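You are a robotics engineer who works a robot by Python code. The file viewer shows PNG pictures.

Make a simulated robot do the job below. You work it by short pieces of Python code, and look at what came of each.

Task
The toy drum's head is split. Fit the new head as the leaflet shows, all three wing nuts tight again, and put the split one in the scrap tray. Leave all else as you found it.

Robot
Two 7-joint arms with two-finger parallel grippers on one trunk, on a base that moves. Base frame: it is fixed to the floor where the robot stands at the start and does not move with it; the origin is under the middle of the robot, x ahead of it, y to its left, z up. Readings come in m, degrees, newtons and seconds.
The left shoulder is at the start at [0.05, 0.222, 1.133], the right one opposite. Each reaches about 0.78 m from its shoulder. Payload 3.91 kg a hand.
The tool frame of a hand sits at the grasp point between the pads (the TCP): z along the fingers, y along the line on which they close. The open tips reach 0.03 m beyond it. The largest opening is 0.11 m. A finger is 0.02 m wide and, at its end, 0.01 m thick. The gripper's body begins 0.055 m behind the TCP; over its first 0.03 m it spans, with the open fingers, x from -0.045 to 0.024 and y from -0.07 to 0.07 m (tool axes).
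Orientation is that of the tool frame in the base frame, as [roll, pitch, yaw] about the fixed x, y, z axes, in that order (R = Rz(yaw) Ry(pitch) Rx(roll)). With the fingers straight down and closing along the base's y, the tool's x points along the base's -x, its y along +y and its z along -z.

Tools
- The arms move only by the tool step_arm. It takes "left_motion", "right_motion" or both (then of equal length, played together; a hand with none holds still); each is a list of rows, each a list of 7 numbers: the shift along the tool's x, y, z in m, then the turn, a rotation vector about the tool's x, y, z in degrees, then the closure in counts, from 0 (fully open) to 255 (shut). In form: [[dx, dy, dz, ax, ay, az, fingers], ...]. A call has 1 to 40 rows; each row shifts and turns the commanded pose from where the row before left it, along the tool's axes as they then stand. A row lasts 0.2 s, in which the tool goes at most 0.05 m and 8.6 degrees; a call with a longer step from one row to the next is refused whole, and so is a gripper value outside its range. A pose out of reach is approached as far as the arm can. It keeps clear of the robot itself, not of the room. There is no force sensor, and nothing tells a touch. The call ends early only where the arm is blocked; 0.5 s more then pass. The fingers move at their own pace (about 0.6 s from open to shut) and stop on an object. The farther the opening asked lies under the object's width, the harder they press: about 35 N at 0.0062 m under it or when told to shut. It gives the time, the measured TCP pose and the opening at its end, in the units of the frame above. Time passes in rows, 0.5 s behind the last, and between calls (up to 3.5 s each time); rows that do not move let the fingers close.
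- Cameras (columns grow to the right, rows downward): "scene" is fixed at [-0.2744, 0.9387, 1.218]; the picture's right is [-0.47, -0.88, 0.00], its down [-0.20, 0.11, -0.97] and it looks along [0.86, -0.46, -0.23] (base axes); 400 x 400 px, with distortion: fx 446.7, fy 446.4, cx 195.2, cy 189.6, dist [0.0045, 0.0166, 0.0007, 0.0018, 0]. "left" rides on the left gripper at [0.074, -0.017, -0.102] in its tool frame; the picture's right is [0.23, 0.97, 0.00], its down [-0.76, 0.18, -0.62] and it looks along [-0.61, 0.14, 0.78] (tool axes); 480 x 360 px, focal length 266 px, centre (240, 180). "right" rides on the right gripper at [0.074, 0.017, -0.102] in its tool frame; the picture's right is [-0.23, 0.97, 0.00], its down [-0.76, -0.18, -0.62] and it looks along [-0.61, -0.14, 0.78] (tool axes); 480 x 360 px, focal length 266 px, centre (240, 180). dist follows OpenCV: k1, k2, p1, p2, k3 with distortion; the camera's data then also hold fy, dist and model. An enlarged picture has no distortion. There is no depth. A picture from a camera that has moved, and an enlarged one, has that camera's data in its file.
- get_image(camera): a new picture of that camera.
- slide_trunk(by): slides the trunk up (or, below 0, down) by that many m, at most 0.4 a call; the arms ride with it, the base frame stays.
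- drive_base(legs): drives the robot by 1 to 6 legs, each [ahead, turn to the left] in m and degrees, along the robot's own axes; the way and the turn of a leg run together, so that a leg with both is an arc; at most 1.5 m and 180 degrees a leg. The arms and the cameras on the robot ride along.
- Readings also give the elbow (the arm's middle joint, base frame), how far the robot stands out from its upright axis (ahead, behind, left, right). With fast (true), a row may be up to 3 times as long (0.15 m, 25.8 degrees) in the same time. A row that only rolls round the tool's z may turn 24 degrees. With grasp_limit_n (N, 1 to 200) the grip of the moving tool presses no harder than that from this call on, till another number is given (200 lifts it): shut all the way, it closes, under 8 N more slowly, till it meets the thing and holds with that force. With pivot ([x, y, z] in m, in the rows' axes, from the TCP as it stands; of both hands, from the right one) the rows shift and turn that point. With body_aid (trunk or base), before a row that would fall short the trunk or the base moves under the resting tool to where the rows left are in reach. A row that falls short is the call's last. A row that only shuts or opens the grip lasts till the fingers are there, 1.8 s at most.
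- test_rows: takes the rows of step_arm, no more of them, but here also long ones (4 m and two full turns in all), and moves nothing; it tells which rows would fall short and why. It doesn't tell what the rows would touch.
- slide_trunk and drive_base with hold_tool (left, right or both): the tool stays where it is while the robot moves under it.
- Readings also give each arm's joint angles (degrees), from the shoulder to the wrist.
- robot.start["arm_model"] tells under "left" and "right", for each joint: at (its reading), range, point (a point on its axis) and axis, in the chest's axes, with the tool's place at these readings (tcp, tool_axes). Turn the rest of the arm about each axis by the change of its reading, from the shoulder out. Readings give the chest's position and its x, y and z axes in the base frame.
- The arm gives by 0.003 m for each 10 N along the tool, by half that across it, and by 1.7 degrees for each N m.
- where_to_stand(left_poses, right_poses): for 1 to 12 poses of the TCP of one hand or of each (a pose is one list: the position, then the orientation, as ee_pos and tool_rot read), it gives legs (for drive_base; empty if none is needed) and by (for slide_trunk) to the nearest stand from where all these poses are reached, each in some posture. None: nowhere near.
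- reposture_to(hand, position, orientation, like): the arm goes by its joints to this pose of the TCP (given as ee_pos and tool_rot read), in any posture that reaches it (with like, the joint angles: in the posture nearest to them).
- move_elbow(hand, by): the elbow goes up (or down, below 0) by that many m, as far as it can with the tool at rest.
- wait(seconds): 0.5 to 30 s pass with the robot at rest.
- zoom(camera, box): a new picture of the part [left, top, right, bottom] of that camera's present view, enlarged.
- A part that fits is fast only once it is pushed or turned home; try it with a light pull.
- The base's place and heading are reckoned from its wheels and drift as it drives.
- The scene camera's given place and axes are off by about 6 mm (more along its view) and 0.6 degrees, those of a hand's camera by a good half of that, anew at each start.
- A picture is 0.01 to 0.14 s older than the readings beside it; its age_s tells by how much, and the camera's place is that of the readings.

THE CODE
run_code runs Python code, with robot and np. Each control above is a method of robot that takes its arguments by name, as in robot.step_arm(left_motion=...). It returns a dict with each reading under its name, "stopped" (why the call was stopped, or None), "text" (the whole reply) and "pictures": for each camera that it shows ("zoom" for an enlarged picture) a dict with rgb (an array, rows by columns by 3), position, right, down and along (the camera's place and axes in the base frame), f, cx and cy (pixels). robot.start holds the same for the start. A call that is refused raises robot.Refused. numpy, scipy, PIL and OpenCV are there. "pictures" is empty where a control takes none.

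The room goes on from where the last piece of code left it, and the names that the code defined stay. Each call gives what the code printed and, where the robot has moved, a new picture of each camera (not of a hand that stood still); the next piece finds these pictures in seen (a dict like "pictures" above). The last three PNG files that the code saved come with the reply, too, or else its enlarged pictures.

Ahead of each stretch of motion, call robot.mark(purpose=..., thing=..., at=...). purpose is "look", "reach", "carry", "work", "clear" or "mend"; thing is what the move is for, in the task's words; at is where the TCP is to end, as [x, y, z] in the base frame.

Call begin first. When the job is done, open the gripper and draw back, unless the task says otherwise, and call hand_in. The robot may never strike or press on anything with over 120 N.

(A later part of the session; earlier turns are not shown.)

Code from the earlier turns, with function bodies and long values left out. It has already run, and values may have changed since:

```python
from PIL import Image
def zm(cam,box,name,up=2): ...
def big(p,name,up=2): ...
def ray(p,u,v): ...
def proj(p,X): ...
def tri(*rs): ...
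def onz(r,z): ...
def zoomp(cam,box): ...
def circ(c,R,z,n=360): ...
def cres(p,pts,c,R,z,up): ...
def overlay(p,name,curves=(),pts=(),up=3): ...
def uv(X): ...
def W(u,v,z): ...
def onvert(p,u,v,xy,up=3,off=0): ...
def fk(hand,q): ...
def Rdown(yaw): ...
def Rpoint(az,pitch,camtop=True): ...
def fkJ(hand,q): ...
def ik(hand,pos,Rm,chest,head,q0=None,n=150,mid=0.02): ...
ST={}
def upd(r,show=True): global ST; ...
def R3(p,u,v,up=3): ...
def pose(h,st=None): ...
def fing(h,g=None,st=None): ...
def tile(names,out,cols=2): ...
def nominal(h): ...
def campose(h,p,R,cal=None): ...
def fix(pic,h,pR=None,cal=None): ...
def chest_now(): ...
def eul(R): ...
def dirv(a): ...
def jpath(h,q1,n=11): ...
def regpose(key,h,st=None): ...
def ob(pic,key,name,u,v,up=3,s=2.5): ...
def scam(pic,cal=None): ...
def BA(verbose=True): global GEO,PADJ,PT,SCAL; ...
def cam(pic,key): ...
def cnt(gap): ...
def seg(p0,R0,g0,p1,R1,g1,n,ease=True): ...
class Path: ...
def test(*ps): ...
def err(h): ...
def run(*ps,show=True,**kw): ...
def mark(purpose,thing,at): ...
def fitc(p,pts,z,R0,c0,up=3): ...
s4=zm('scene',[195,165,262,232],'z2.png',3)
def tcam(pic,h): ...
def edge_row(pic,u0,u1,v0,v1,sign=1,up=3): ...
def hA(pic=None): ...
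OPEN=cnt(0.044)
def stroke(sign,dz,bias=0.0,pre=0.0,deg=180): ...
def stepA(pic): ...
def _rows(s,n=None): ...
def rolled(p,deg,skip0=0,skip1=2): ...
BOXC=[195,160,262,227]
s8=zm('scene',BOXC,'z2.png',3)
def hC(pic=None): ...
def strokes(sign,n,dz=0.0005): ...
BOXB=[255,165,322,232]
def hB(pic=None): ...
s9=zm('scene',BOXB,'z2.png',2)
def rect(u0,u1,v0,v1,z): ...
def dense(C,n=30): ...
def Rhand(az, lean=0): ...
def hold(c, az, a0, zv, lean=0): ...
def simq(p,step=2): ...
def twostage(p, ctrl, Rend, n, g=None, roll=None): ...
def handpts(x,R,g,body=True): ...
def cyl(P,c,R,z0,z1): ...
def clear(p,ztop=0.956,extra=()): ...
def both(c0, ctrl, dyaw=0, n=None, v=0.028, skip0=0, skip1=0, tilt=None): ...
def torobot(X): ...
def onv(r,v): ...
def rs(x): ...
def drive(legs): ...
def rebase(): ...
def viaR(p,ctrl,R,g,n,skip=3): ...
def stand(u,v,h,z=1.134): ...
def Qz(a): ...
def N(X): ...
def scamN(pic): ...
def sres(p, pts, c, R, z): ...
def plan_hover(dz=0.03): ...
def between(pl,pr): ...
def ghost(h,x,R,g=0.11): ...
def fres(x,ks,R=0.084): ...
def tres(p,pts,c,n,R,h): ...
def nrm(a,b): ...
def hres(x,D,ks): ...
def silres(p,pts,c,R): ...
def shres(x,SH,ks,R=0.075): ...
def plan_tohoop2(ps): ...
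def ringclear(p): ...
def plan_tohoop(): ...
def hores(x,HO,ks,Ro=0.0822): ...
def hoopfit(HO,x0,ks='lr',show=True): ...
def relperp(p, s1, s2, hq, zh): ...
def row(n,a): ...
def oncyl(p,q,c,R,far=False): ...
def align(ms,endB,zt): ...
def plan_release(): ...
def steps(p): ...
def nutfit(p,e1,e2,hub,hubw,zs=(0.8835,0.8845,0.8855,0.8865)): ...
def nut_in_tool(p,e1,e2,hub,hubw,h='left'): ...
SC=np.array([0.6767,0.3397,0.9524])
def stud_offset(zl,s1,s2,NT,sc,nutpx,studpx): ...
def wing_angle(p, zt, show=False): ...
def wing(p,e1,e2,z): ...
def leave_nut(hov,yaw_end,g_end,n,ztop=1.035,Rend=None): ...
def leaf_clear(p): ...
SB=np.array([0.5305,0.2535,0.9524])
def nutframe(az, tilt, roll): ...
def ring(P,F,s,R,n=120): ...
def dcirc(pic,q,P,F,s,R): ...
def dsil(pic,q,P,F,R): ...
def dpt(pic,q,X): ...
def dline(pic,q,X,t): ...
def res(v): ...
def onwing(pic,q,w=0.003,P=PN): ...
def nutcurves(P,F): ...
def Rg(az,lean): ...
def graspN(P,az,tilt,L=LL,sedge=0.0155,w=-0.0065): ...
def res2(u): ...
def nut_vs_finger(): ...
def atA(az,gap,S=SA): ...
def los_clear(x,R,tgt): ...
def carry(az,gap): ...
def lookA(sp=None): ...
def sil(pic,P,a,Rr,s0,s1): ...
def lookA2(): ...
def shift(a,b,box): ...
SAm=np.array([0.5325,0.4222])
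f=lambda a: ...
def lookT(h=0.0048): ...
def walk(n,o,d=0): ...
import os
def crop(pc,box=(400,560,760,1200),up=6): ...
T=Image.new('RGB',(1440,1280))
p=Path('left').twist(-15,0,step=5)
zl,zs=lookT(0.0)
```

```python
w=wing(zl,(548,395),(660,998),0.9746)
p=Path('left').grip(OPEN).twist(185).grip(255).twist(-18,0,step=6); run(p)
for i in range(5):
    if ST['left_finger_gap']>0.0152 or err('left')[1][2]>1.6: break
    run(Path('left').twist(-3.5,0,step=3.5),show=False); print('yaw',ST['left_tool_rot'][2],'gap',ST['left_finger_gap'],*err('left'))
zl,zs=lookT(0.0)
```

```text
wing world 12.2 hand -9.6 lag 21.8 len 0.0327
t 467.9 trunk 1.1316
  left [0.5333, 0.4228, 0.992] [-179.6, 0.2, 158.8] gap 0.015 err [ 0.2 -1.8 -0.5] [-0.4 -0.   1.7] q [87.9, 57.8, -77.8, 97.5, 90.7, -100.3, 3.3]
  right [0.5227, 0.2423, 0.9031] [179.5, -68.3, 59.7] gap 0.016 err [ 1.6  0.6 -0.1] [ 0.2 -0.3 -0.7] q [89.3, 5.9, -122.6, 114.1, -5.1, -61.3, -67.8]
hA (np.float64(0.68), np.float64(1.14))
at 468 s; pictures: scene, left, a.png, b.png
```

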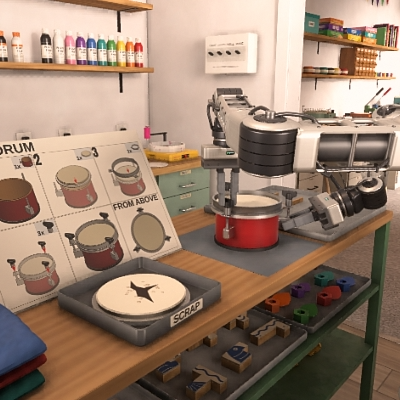

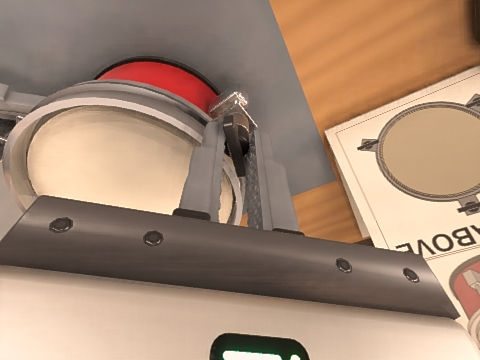

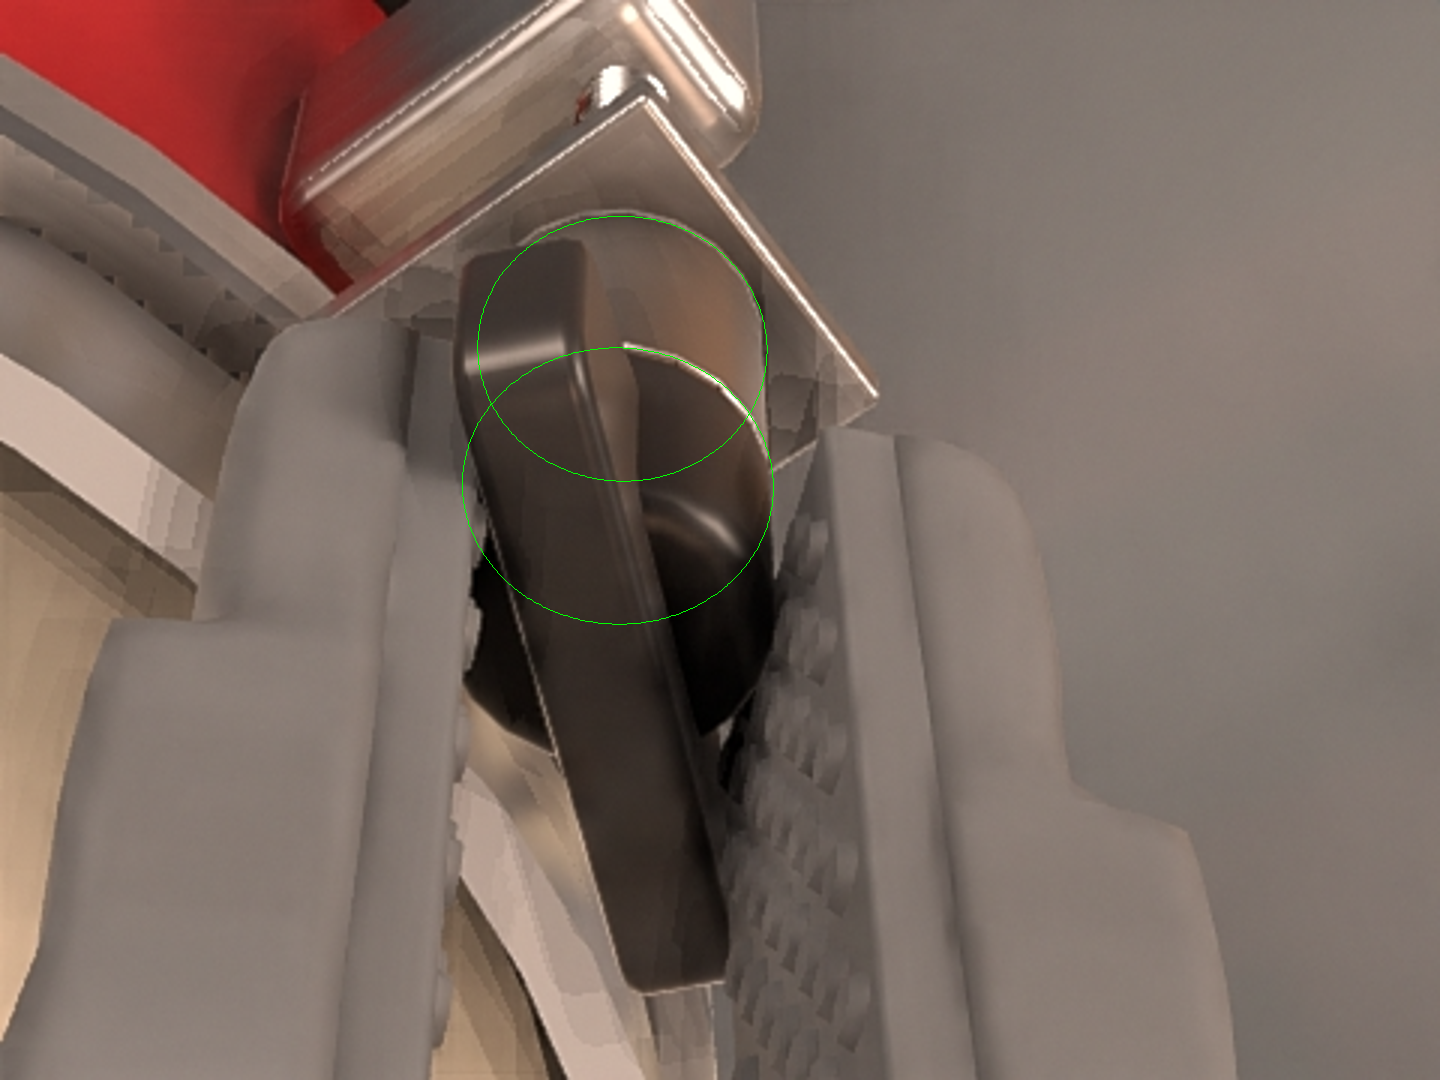

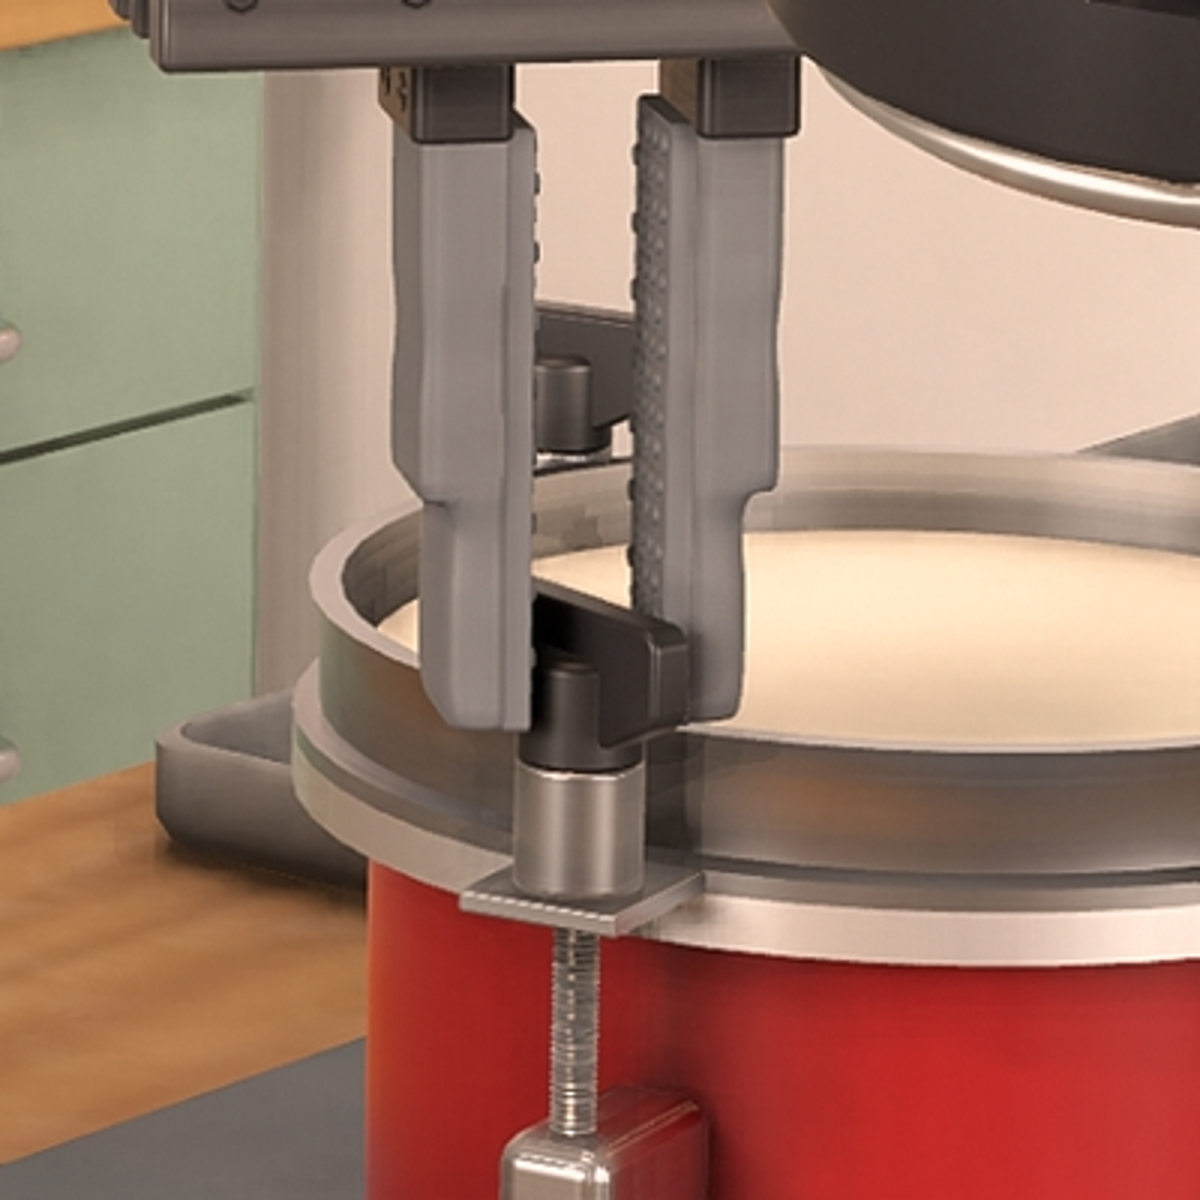

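```python
w1=wing(zl,(516,362),(682,980),0.9746); zs_prev=zs
run(Path('left').twist(-2.5,0,step=2.5)); zl,zs=lookT(0.0)
print('lug',shift(zs_prev,zs,(490,1080,720,1135)),'wing end',shift(zs_prev,zs,(600,640,680,760)))
```

```text
wing world -175.5 hand 158.8 lag 25.7 len 0.0335
t 468.4 trunk 1.1315
  left [0.5332, 0.4227, 0.992] [-179.8, 0.1, 156.9] gap 0.0156 err [ 0.1 -1.9 -0.5] [-0.2 -0.   2.3] q [87.9, 57.8, -77.8, 97.8, 90.4, -100.3, 1.8]
  right [0.5226, 0.2423, 0.9031] [179.5, -68.3, 59.7] gap 0.016 err [ 1.5  0.6 -0.1] [ 0.2 -0.3 -0.7] q [89.3, 5.8, -122.6, 114.1, -5.0, -61.4, -67.8]
hA (np.float64(0.68), np.float64(1.14))
lug (0, 0, 1.0) wing end (0, 0, 0.99)
at 468 s; pictures: scene, a.png, b.png
```

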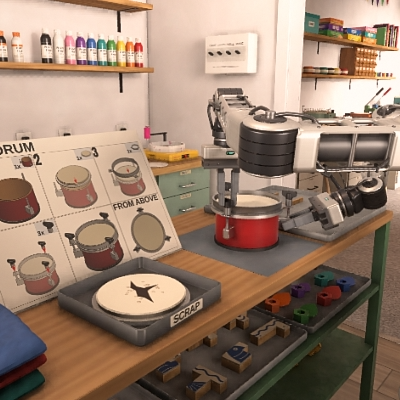

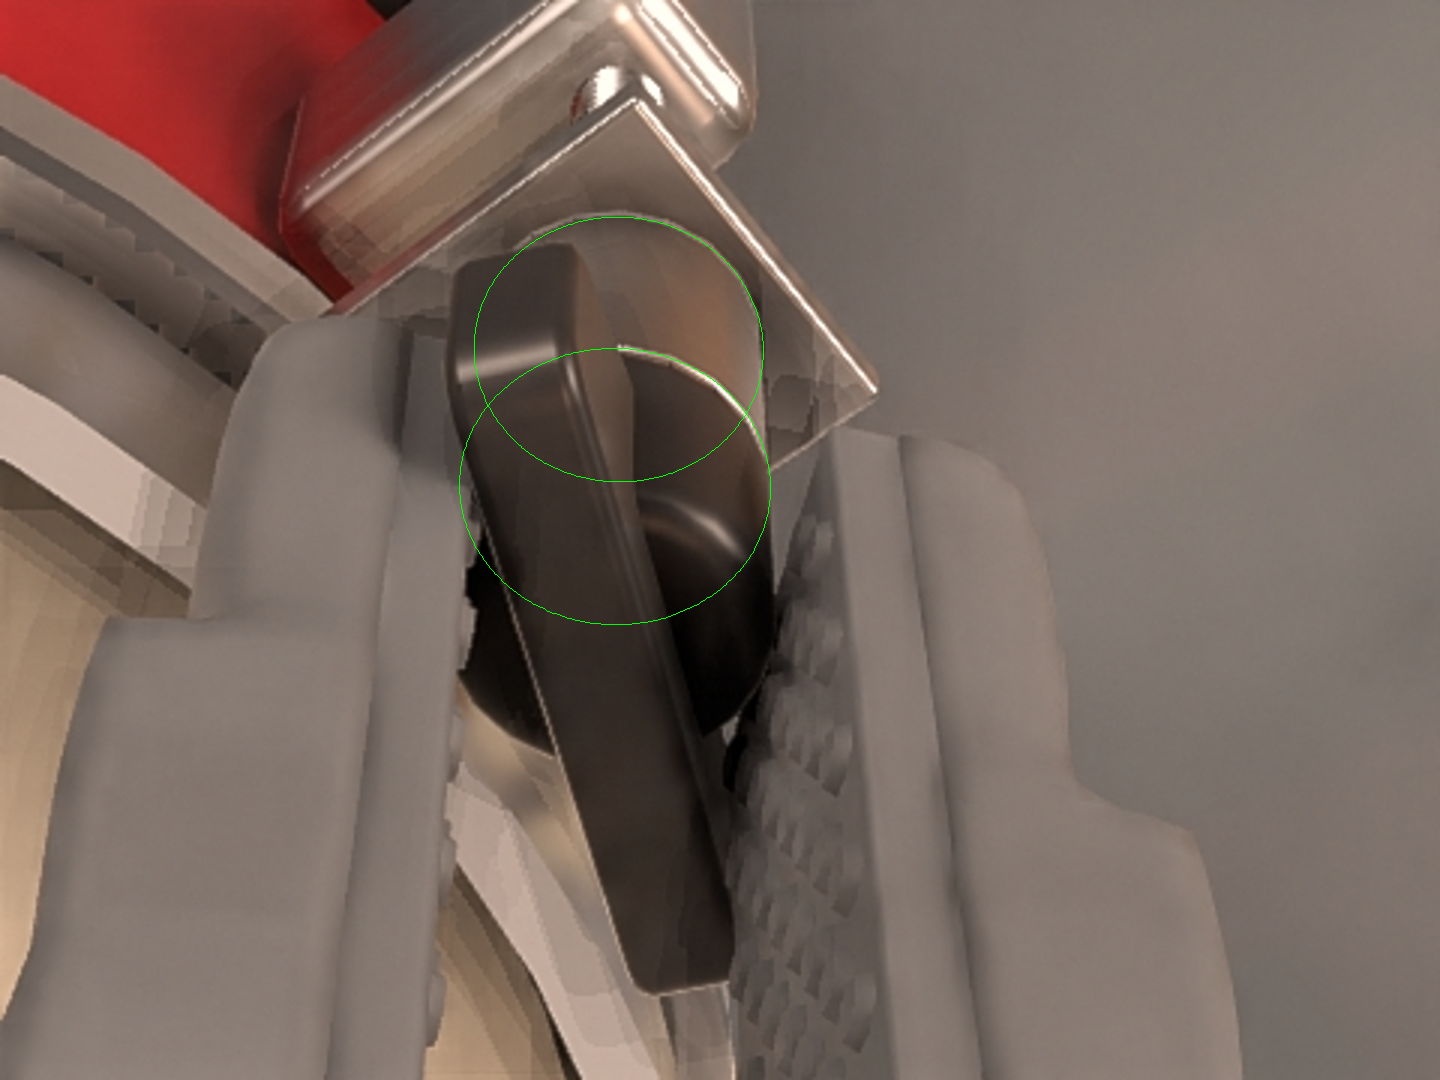

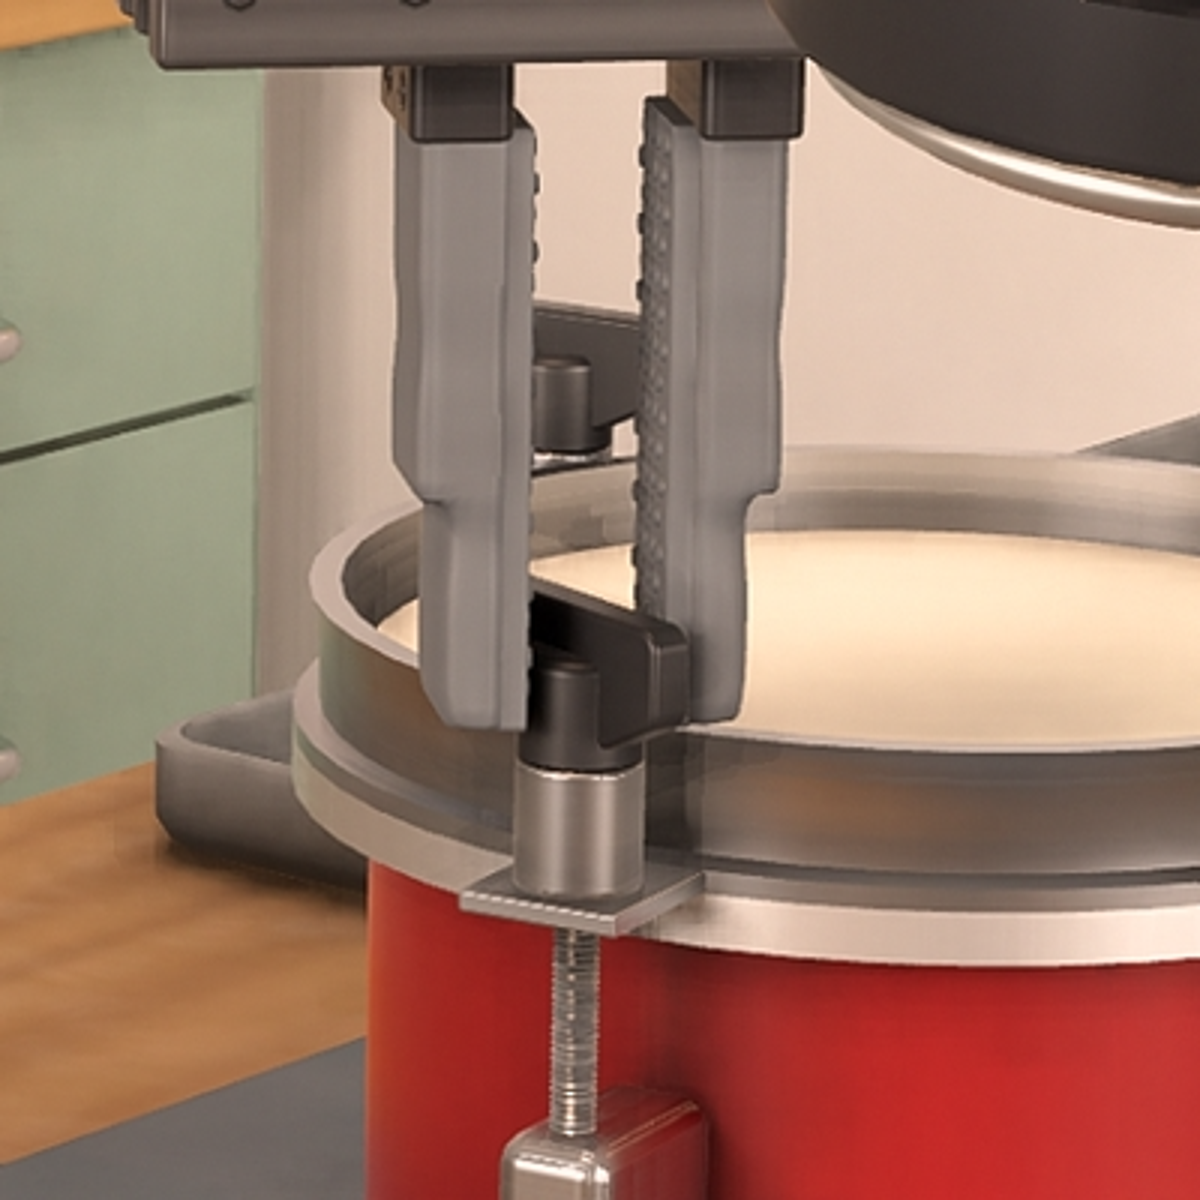

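```python
pl=Path('left').grip(OPEN).by([0,0,0.015],n=1); pl.via([pl.p+[0,0,0.06],np.r_[0.48,0.44,1.10],np.r_[0.42,0.45,1.11]],g=cnt(0.07),n=8)
pr=Path('right').grip(cnt(0.04)); z=pr.R[:,2]; pr.by(-0.015*z,n=1); x0=pr.p.copy()
pr.via([x0-0.05*z,x0-0.075*z+[0,0,0.02],x0-0.085*z+[0,-0.01,0.07]],g=cnt(0.07),n=8)
for i in range(2,5): pr.pts[i]=(pr.pts[i][0],pr.pts[i][1],cnt(0.04)); pl.pts[i]=(pl.pts[i][0],pl.pts[i][1],OPEN)
ex=[(SAm,0.019,0.94,0.975),(SB,0.019,0.94,0.975),(SC,0.019,0.94,0.975),(SB,0.012,0.875,0.915)]
print(steps(pl),clear(pl,0.957,ex),leaf_clear(pl)); print(steps(pr),clear(pr,0.957,ex)); simq(pr,3); r=test(pl,pr); print(pr.p)
```

```text
[(0, np.float64(0.0)), (15, np.float64(0.0)), (14, np.float64(0.0)), (20, np.float64(0.0)), (24, np.float64(0.0)), (26, np.float64(0.0)), (26, np.float64(0.0)), (24, np.float64(0.0)), (20, np.float64(0.0)), (14, np.float64(0.0))] [0, 2, 16, 36, 56, 76, 94, 111, 125, 135] [119, 127, 135, 148, 159, 172, 194, 213, 229, 240]
[(0, np.float64(0.0)), (15, np.float64(0.0)), (12, np.float64(0.0)), (17, np.float64(0.0)), (20, np.float64(0.0)), (22, np.float64(0.0)), (22, np.float64(0.0)), (20, np.float64(0.0)), (17, np.float64(0.0)), (12, np.float64(0.0))] [0, 5, 7, 17, 25, 40, 52, 62, 71, 79]
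0 [  86.    9. -119.  114.   -5.  -60.  -74.] 0.0 tip [0.535 0.266 0.892] r 0.085 cam [0.486 0.181 1.023] elb [ 0.567 -0.134  1.099]
3 [  78.   17. -110.  124.   -5.  -64.  -86.] 0.0 tip [0.515 0.232 0.91 ] r 0.124 cam [0.466 0.147 1.042] elb [ 0.565 -0.18   1.063]
6 [  77.   24. -103.  137.    0.  -70.  -94.] 0.0 tip [0.495 0.194 0.955] r 0.167 cam [0.446 0.109 1.087] elb [ 0.564 -0.214  1.062]
9 [ 80.  27. -96. 142.   9. -74. -98.] 0.015 tip [0.489 0.176 0.999] r 0.187 cam [0.439 0.091 1.131] elb [ 0.566 -0.227  1.082]
10 rows: every row is in reach
[0.4746 0.1515 1.0107]
at 468 s; pictures: scene
```

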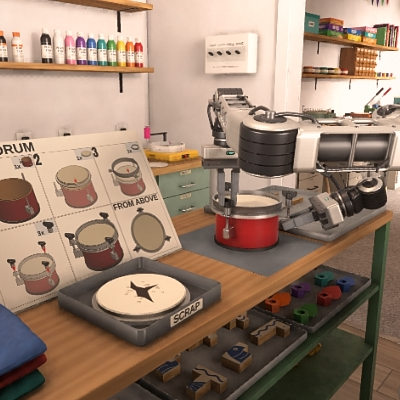

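```python
pr=Path('right').grip(cnt(0.04)); pr.by(-0.015*z,n=1); x0=pr.p.copy()
pr.via([x0-0.045*z,x0-0.065*z+[0,0,0.015],x0-0.072*z+[0.008,0,0.055]],g=cnt(0.07),n=8)
for i in range(2,5): pr.pts[i]=(pr.pts[i][0],pr.pts[i][1],cnt(0.04))
print(clear(pr,0.957,ex))
mark('clear','wing nut on stud A and the drum',pl.p); run(pl,pr)
sc2=robot.get_image(camera='scene')['pictures']['scene']; big(sc2,'a.png',3)
zd=zm('scene',[195,160,305,270],'b.png',3)
lf=robot.get_image(camera='left')['pictures']['left']; big(lf,'c.png',3)
print('hA',hA()[0],'hB',hB(),'hC',hC())
```

```text
[0, 5, 6, 13, 22, 31, 40, 45, 47, 50]
t 471.1 trunk 1.1353
  left [0.4192, 0.4514, 1.1085] [-179.9, 0.1, 154.4] gap 0.0699 err [-0.8  1.4 -1.5] [-0.1 -0.  -0.2] q [107.1, 74.5, -77.0, 110.5, 105.8, -115.4, -0.7]
  right [0.4885, 0.1711, 0.989] [179.6, -68.1, 60.4] gap 0.0692 err [-0.1 -0.8 -1.8] [ 0.  -0.2  0.1] q [101.4, 17.5, -118.3, 137.7, 3.6, -68.1, -71.3]
hA 0.69 hB 0.18 hC 0.42
at 471 s; pictures: scene, right, left, a.png, b.png, c.png
```

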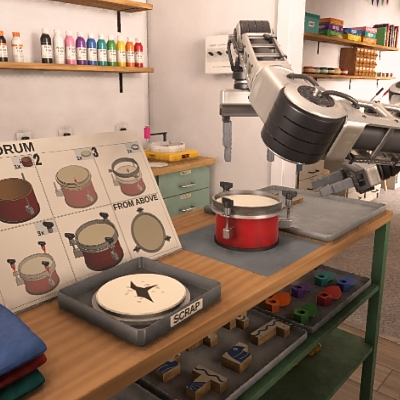

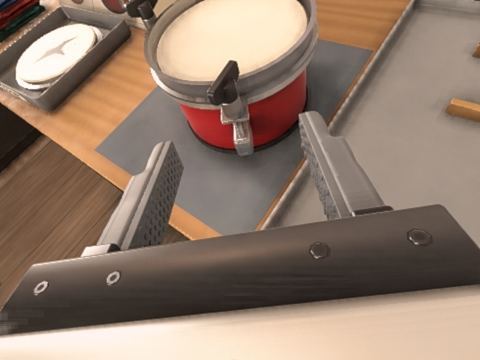

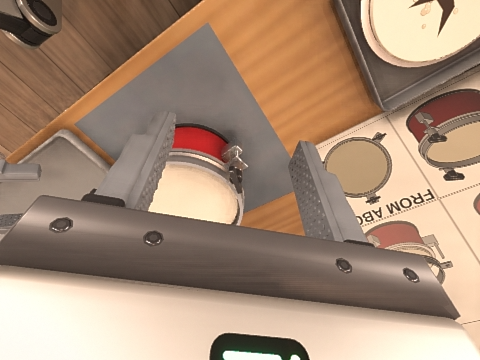

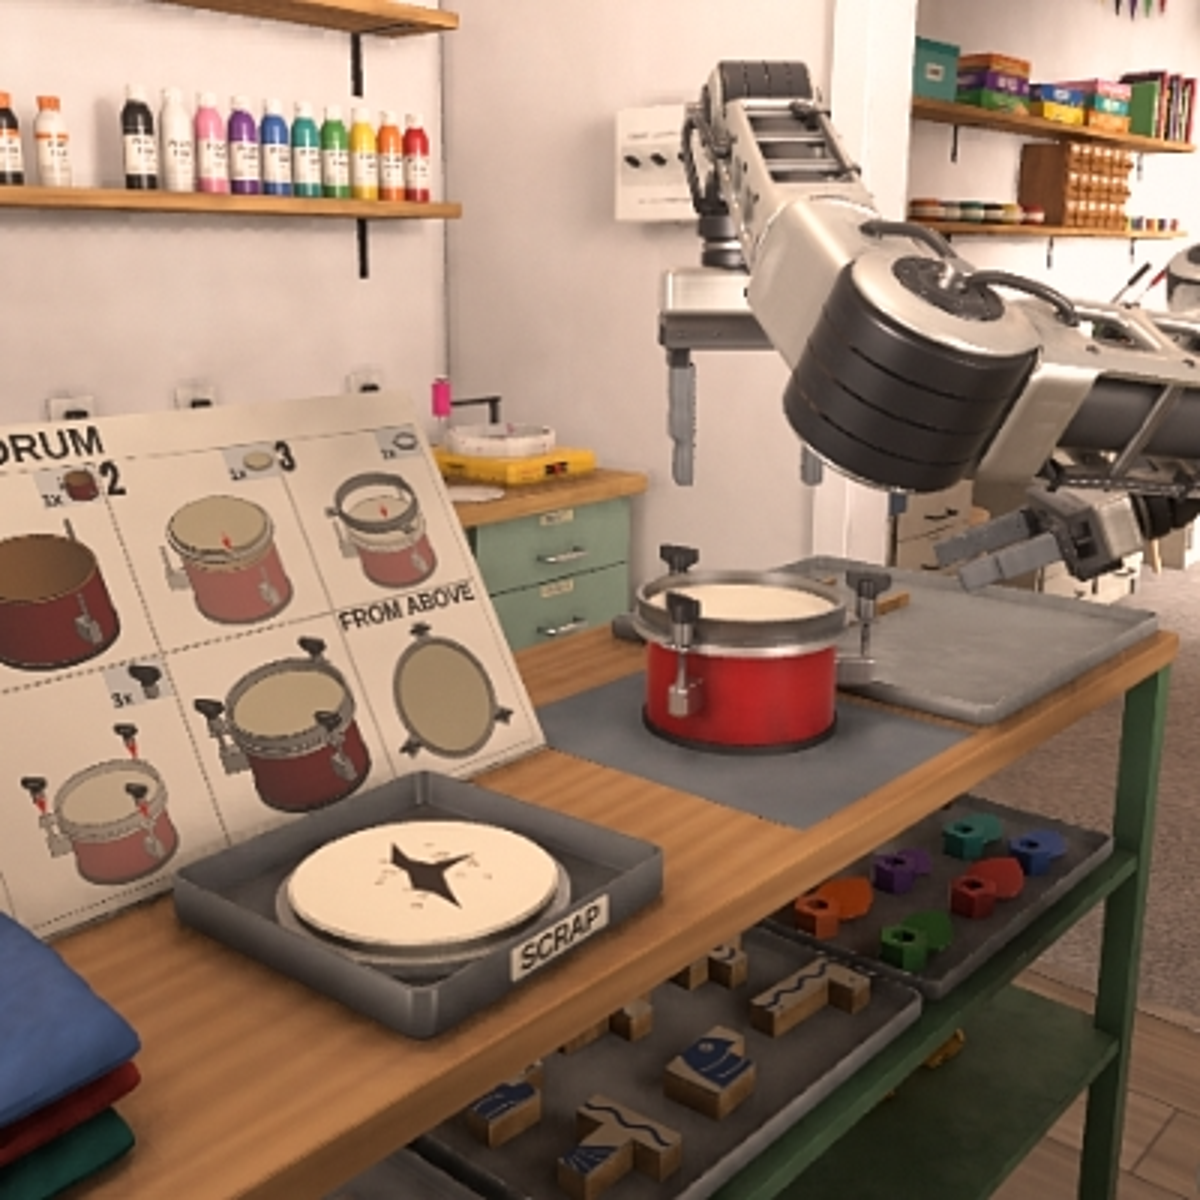

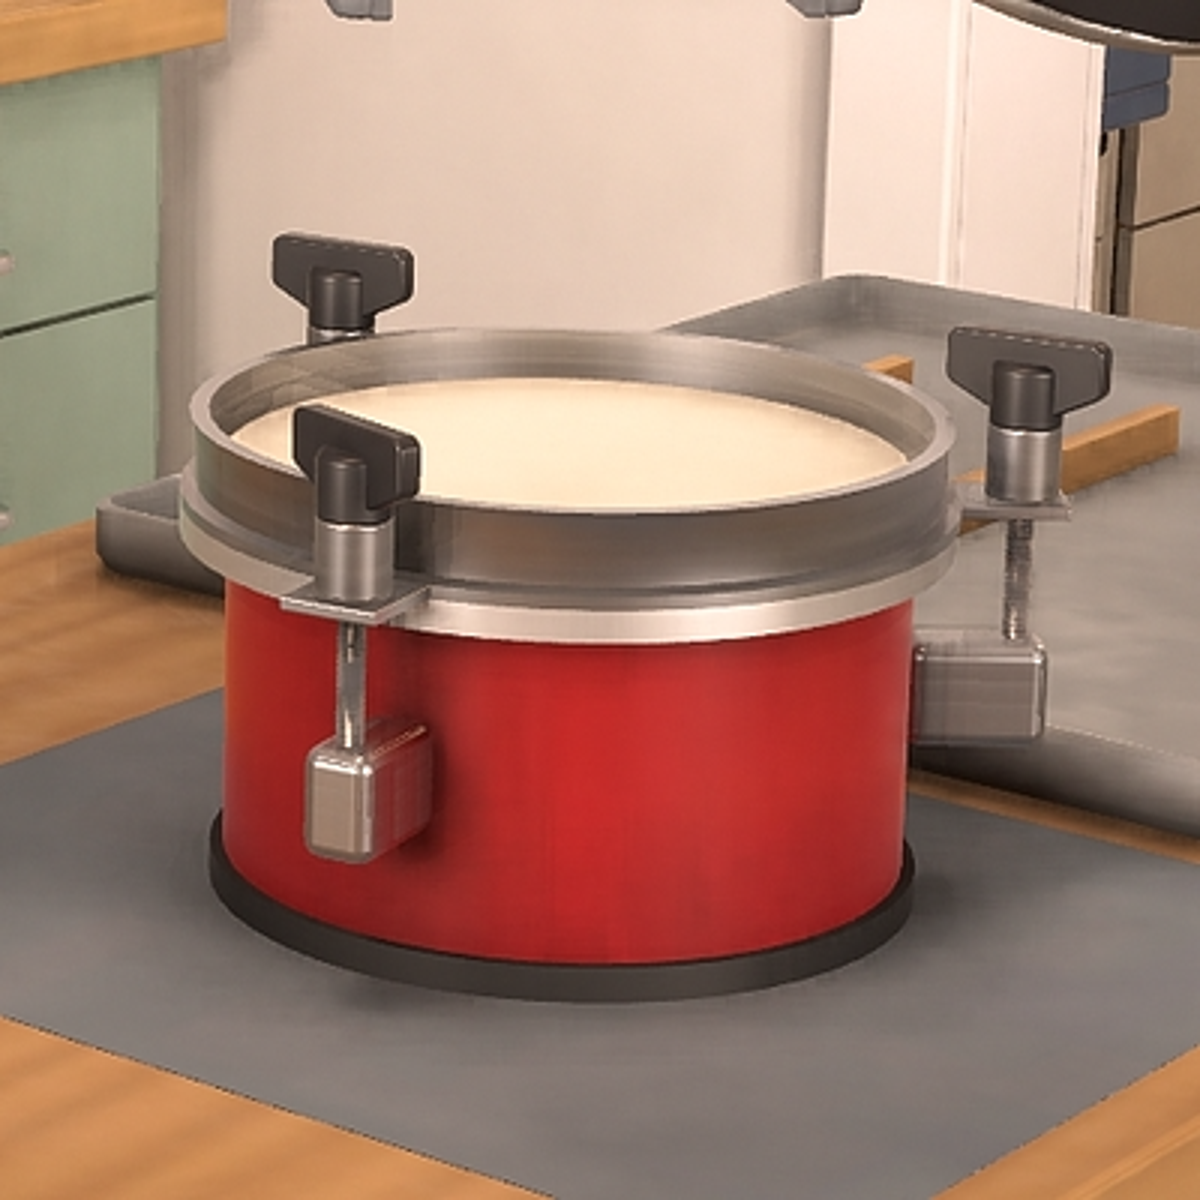

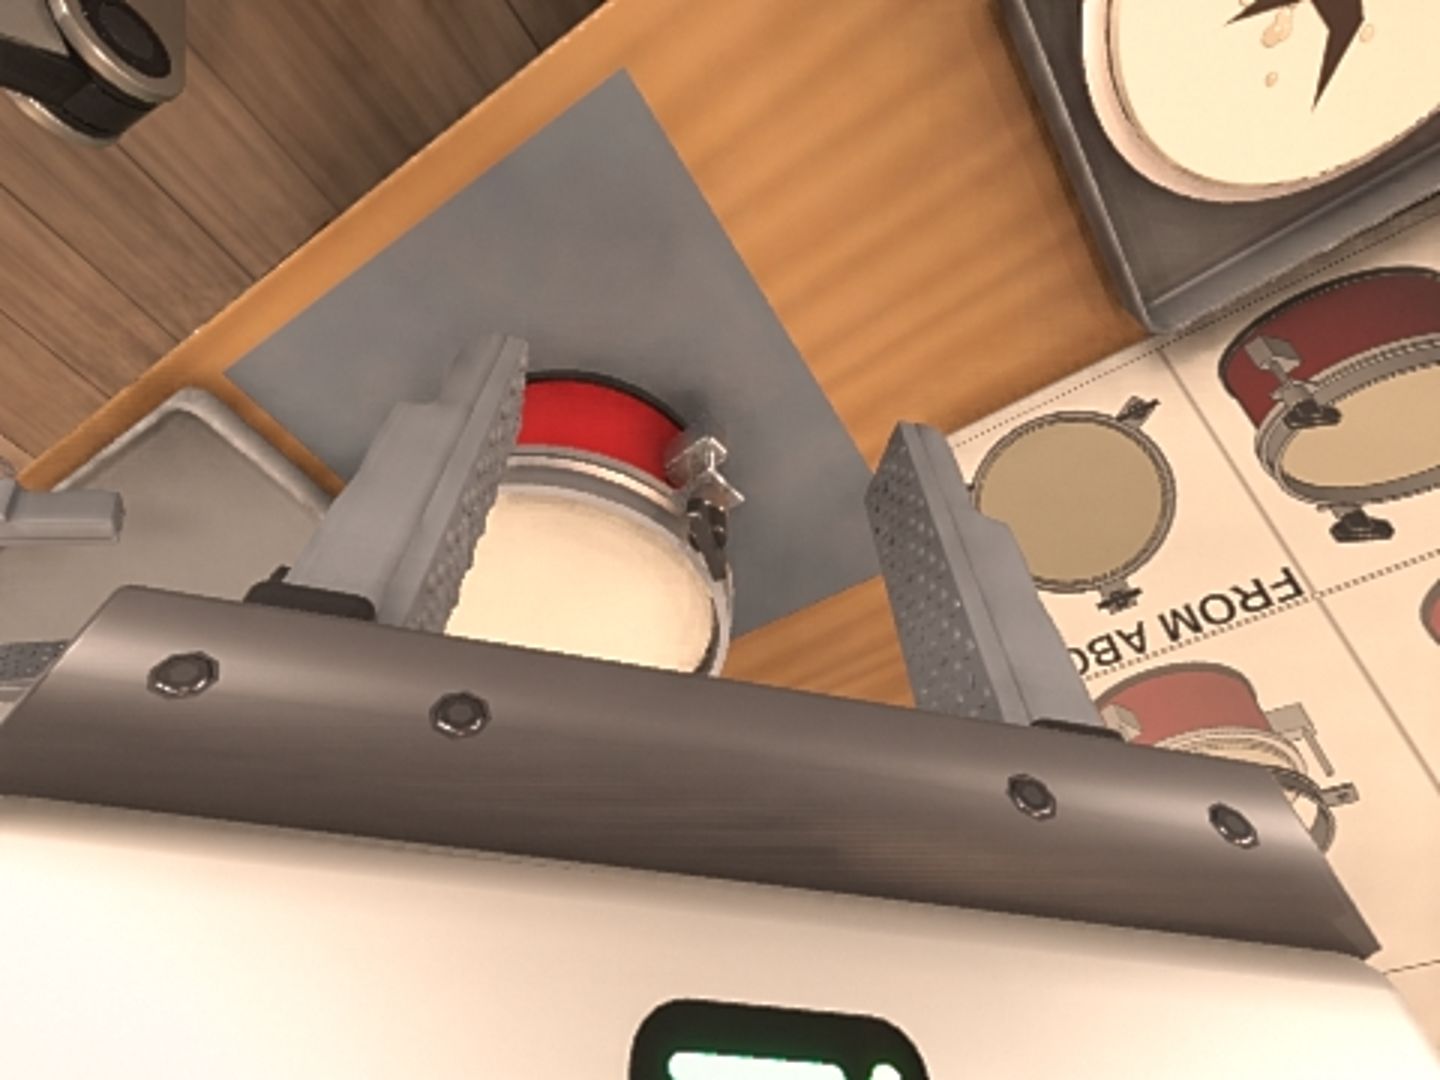

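```python
st=robot.start['pictures']['scene']
T=Image.new('RGB',(1600,800)); T.paste(Image.fromarray(st['rgb']).resize((800,800),Image.BICUBIC),(0,0)); T.paste(Image.fromarray(sc2['rgb']).resize((800,800),Image.BICUBIC),(800,0)); T.save('a.png')
zc=zoomp('scene',BOXC); zb=zoomp('scene',BOXB)
for n in ('s8','s10','sC'): print(n,hC(globals()[n]))
for n in ('s9','s11','s13','sBp'): print(n,hB(globals()[n]))
T=Image.new('RGB',(1440,1280)); T.paste(crop(s8,(380,340,740,660)),(0,0)); T.paste(crop(zc,(380,340,740,660)),(720,0)); T.paste(crop(s9,(420,520,780,840)),(0,640)); T.paste(crop(zb,(420,520,780,840)),(720,640)); T.save('b.png')
rt=zm('right',[120,0,360,180],'c.png',3)
```

```text
s8 -0.12
s10 10.31
sC 0.12
s9 8.3
s11 0.14
s13 -0.04
sBp 0.12
at 471 s; pictures: a.png, b.png, c.png
```

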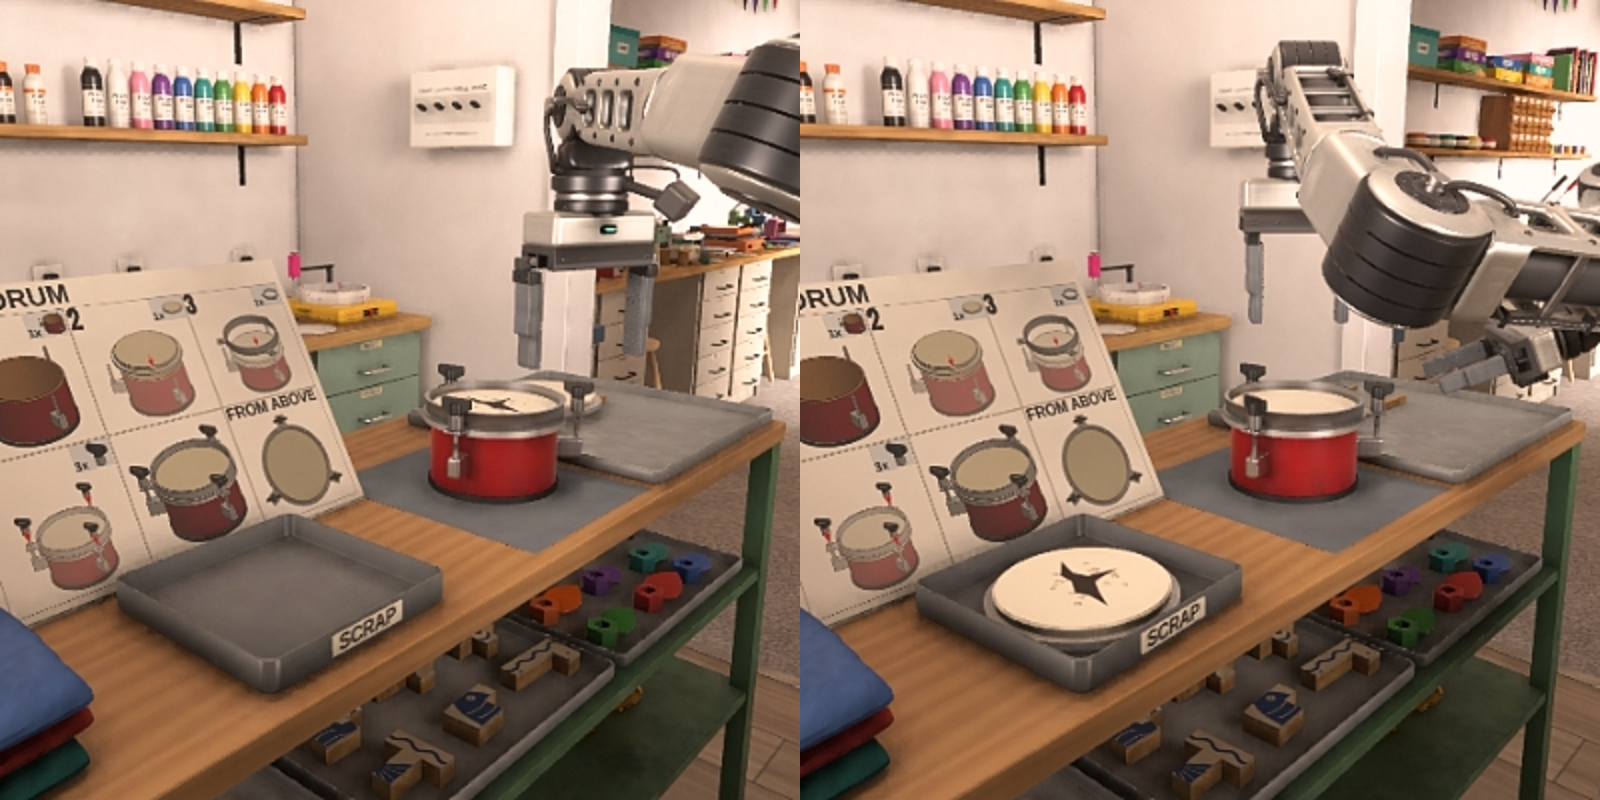

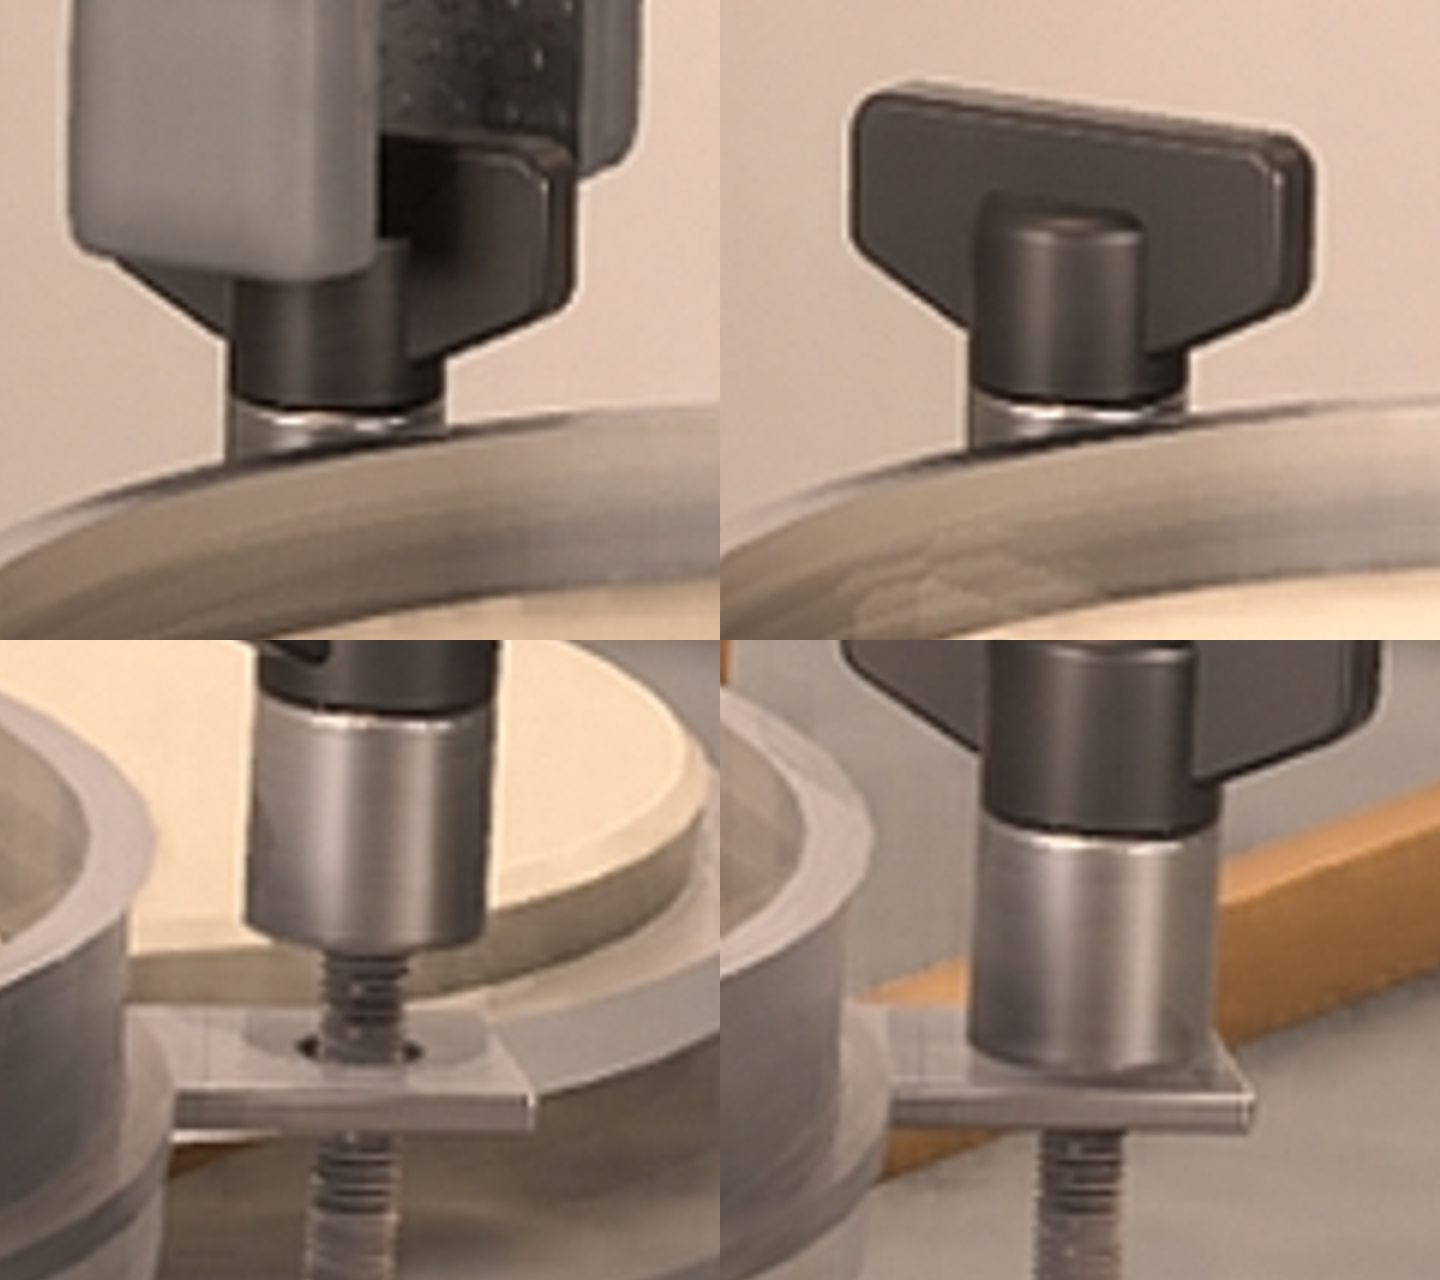

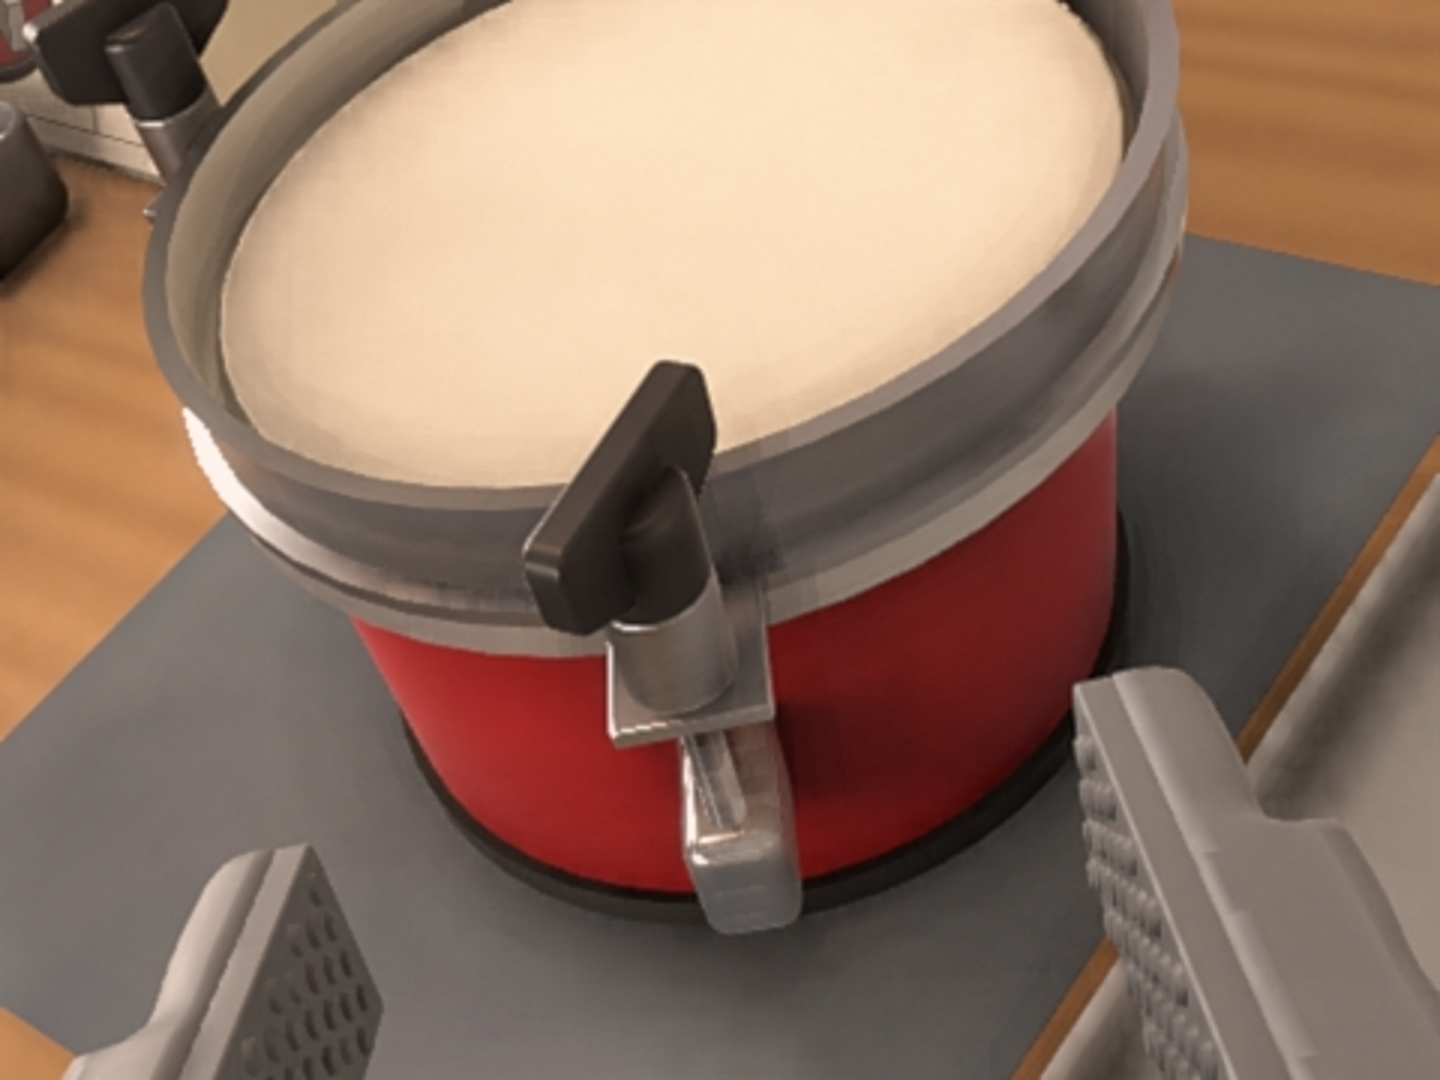

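Request:
hand_in()

```text
Handed in.
```

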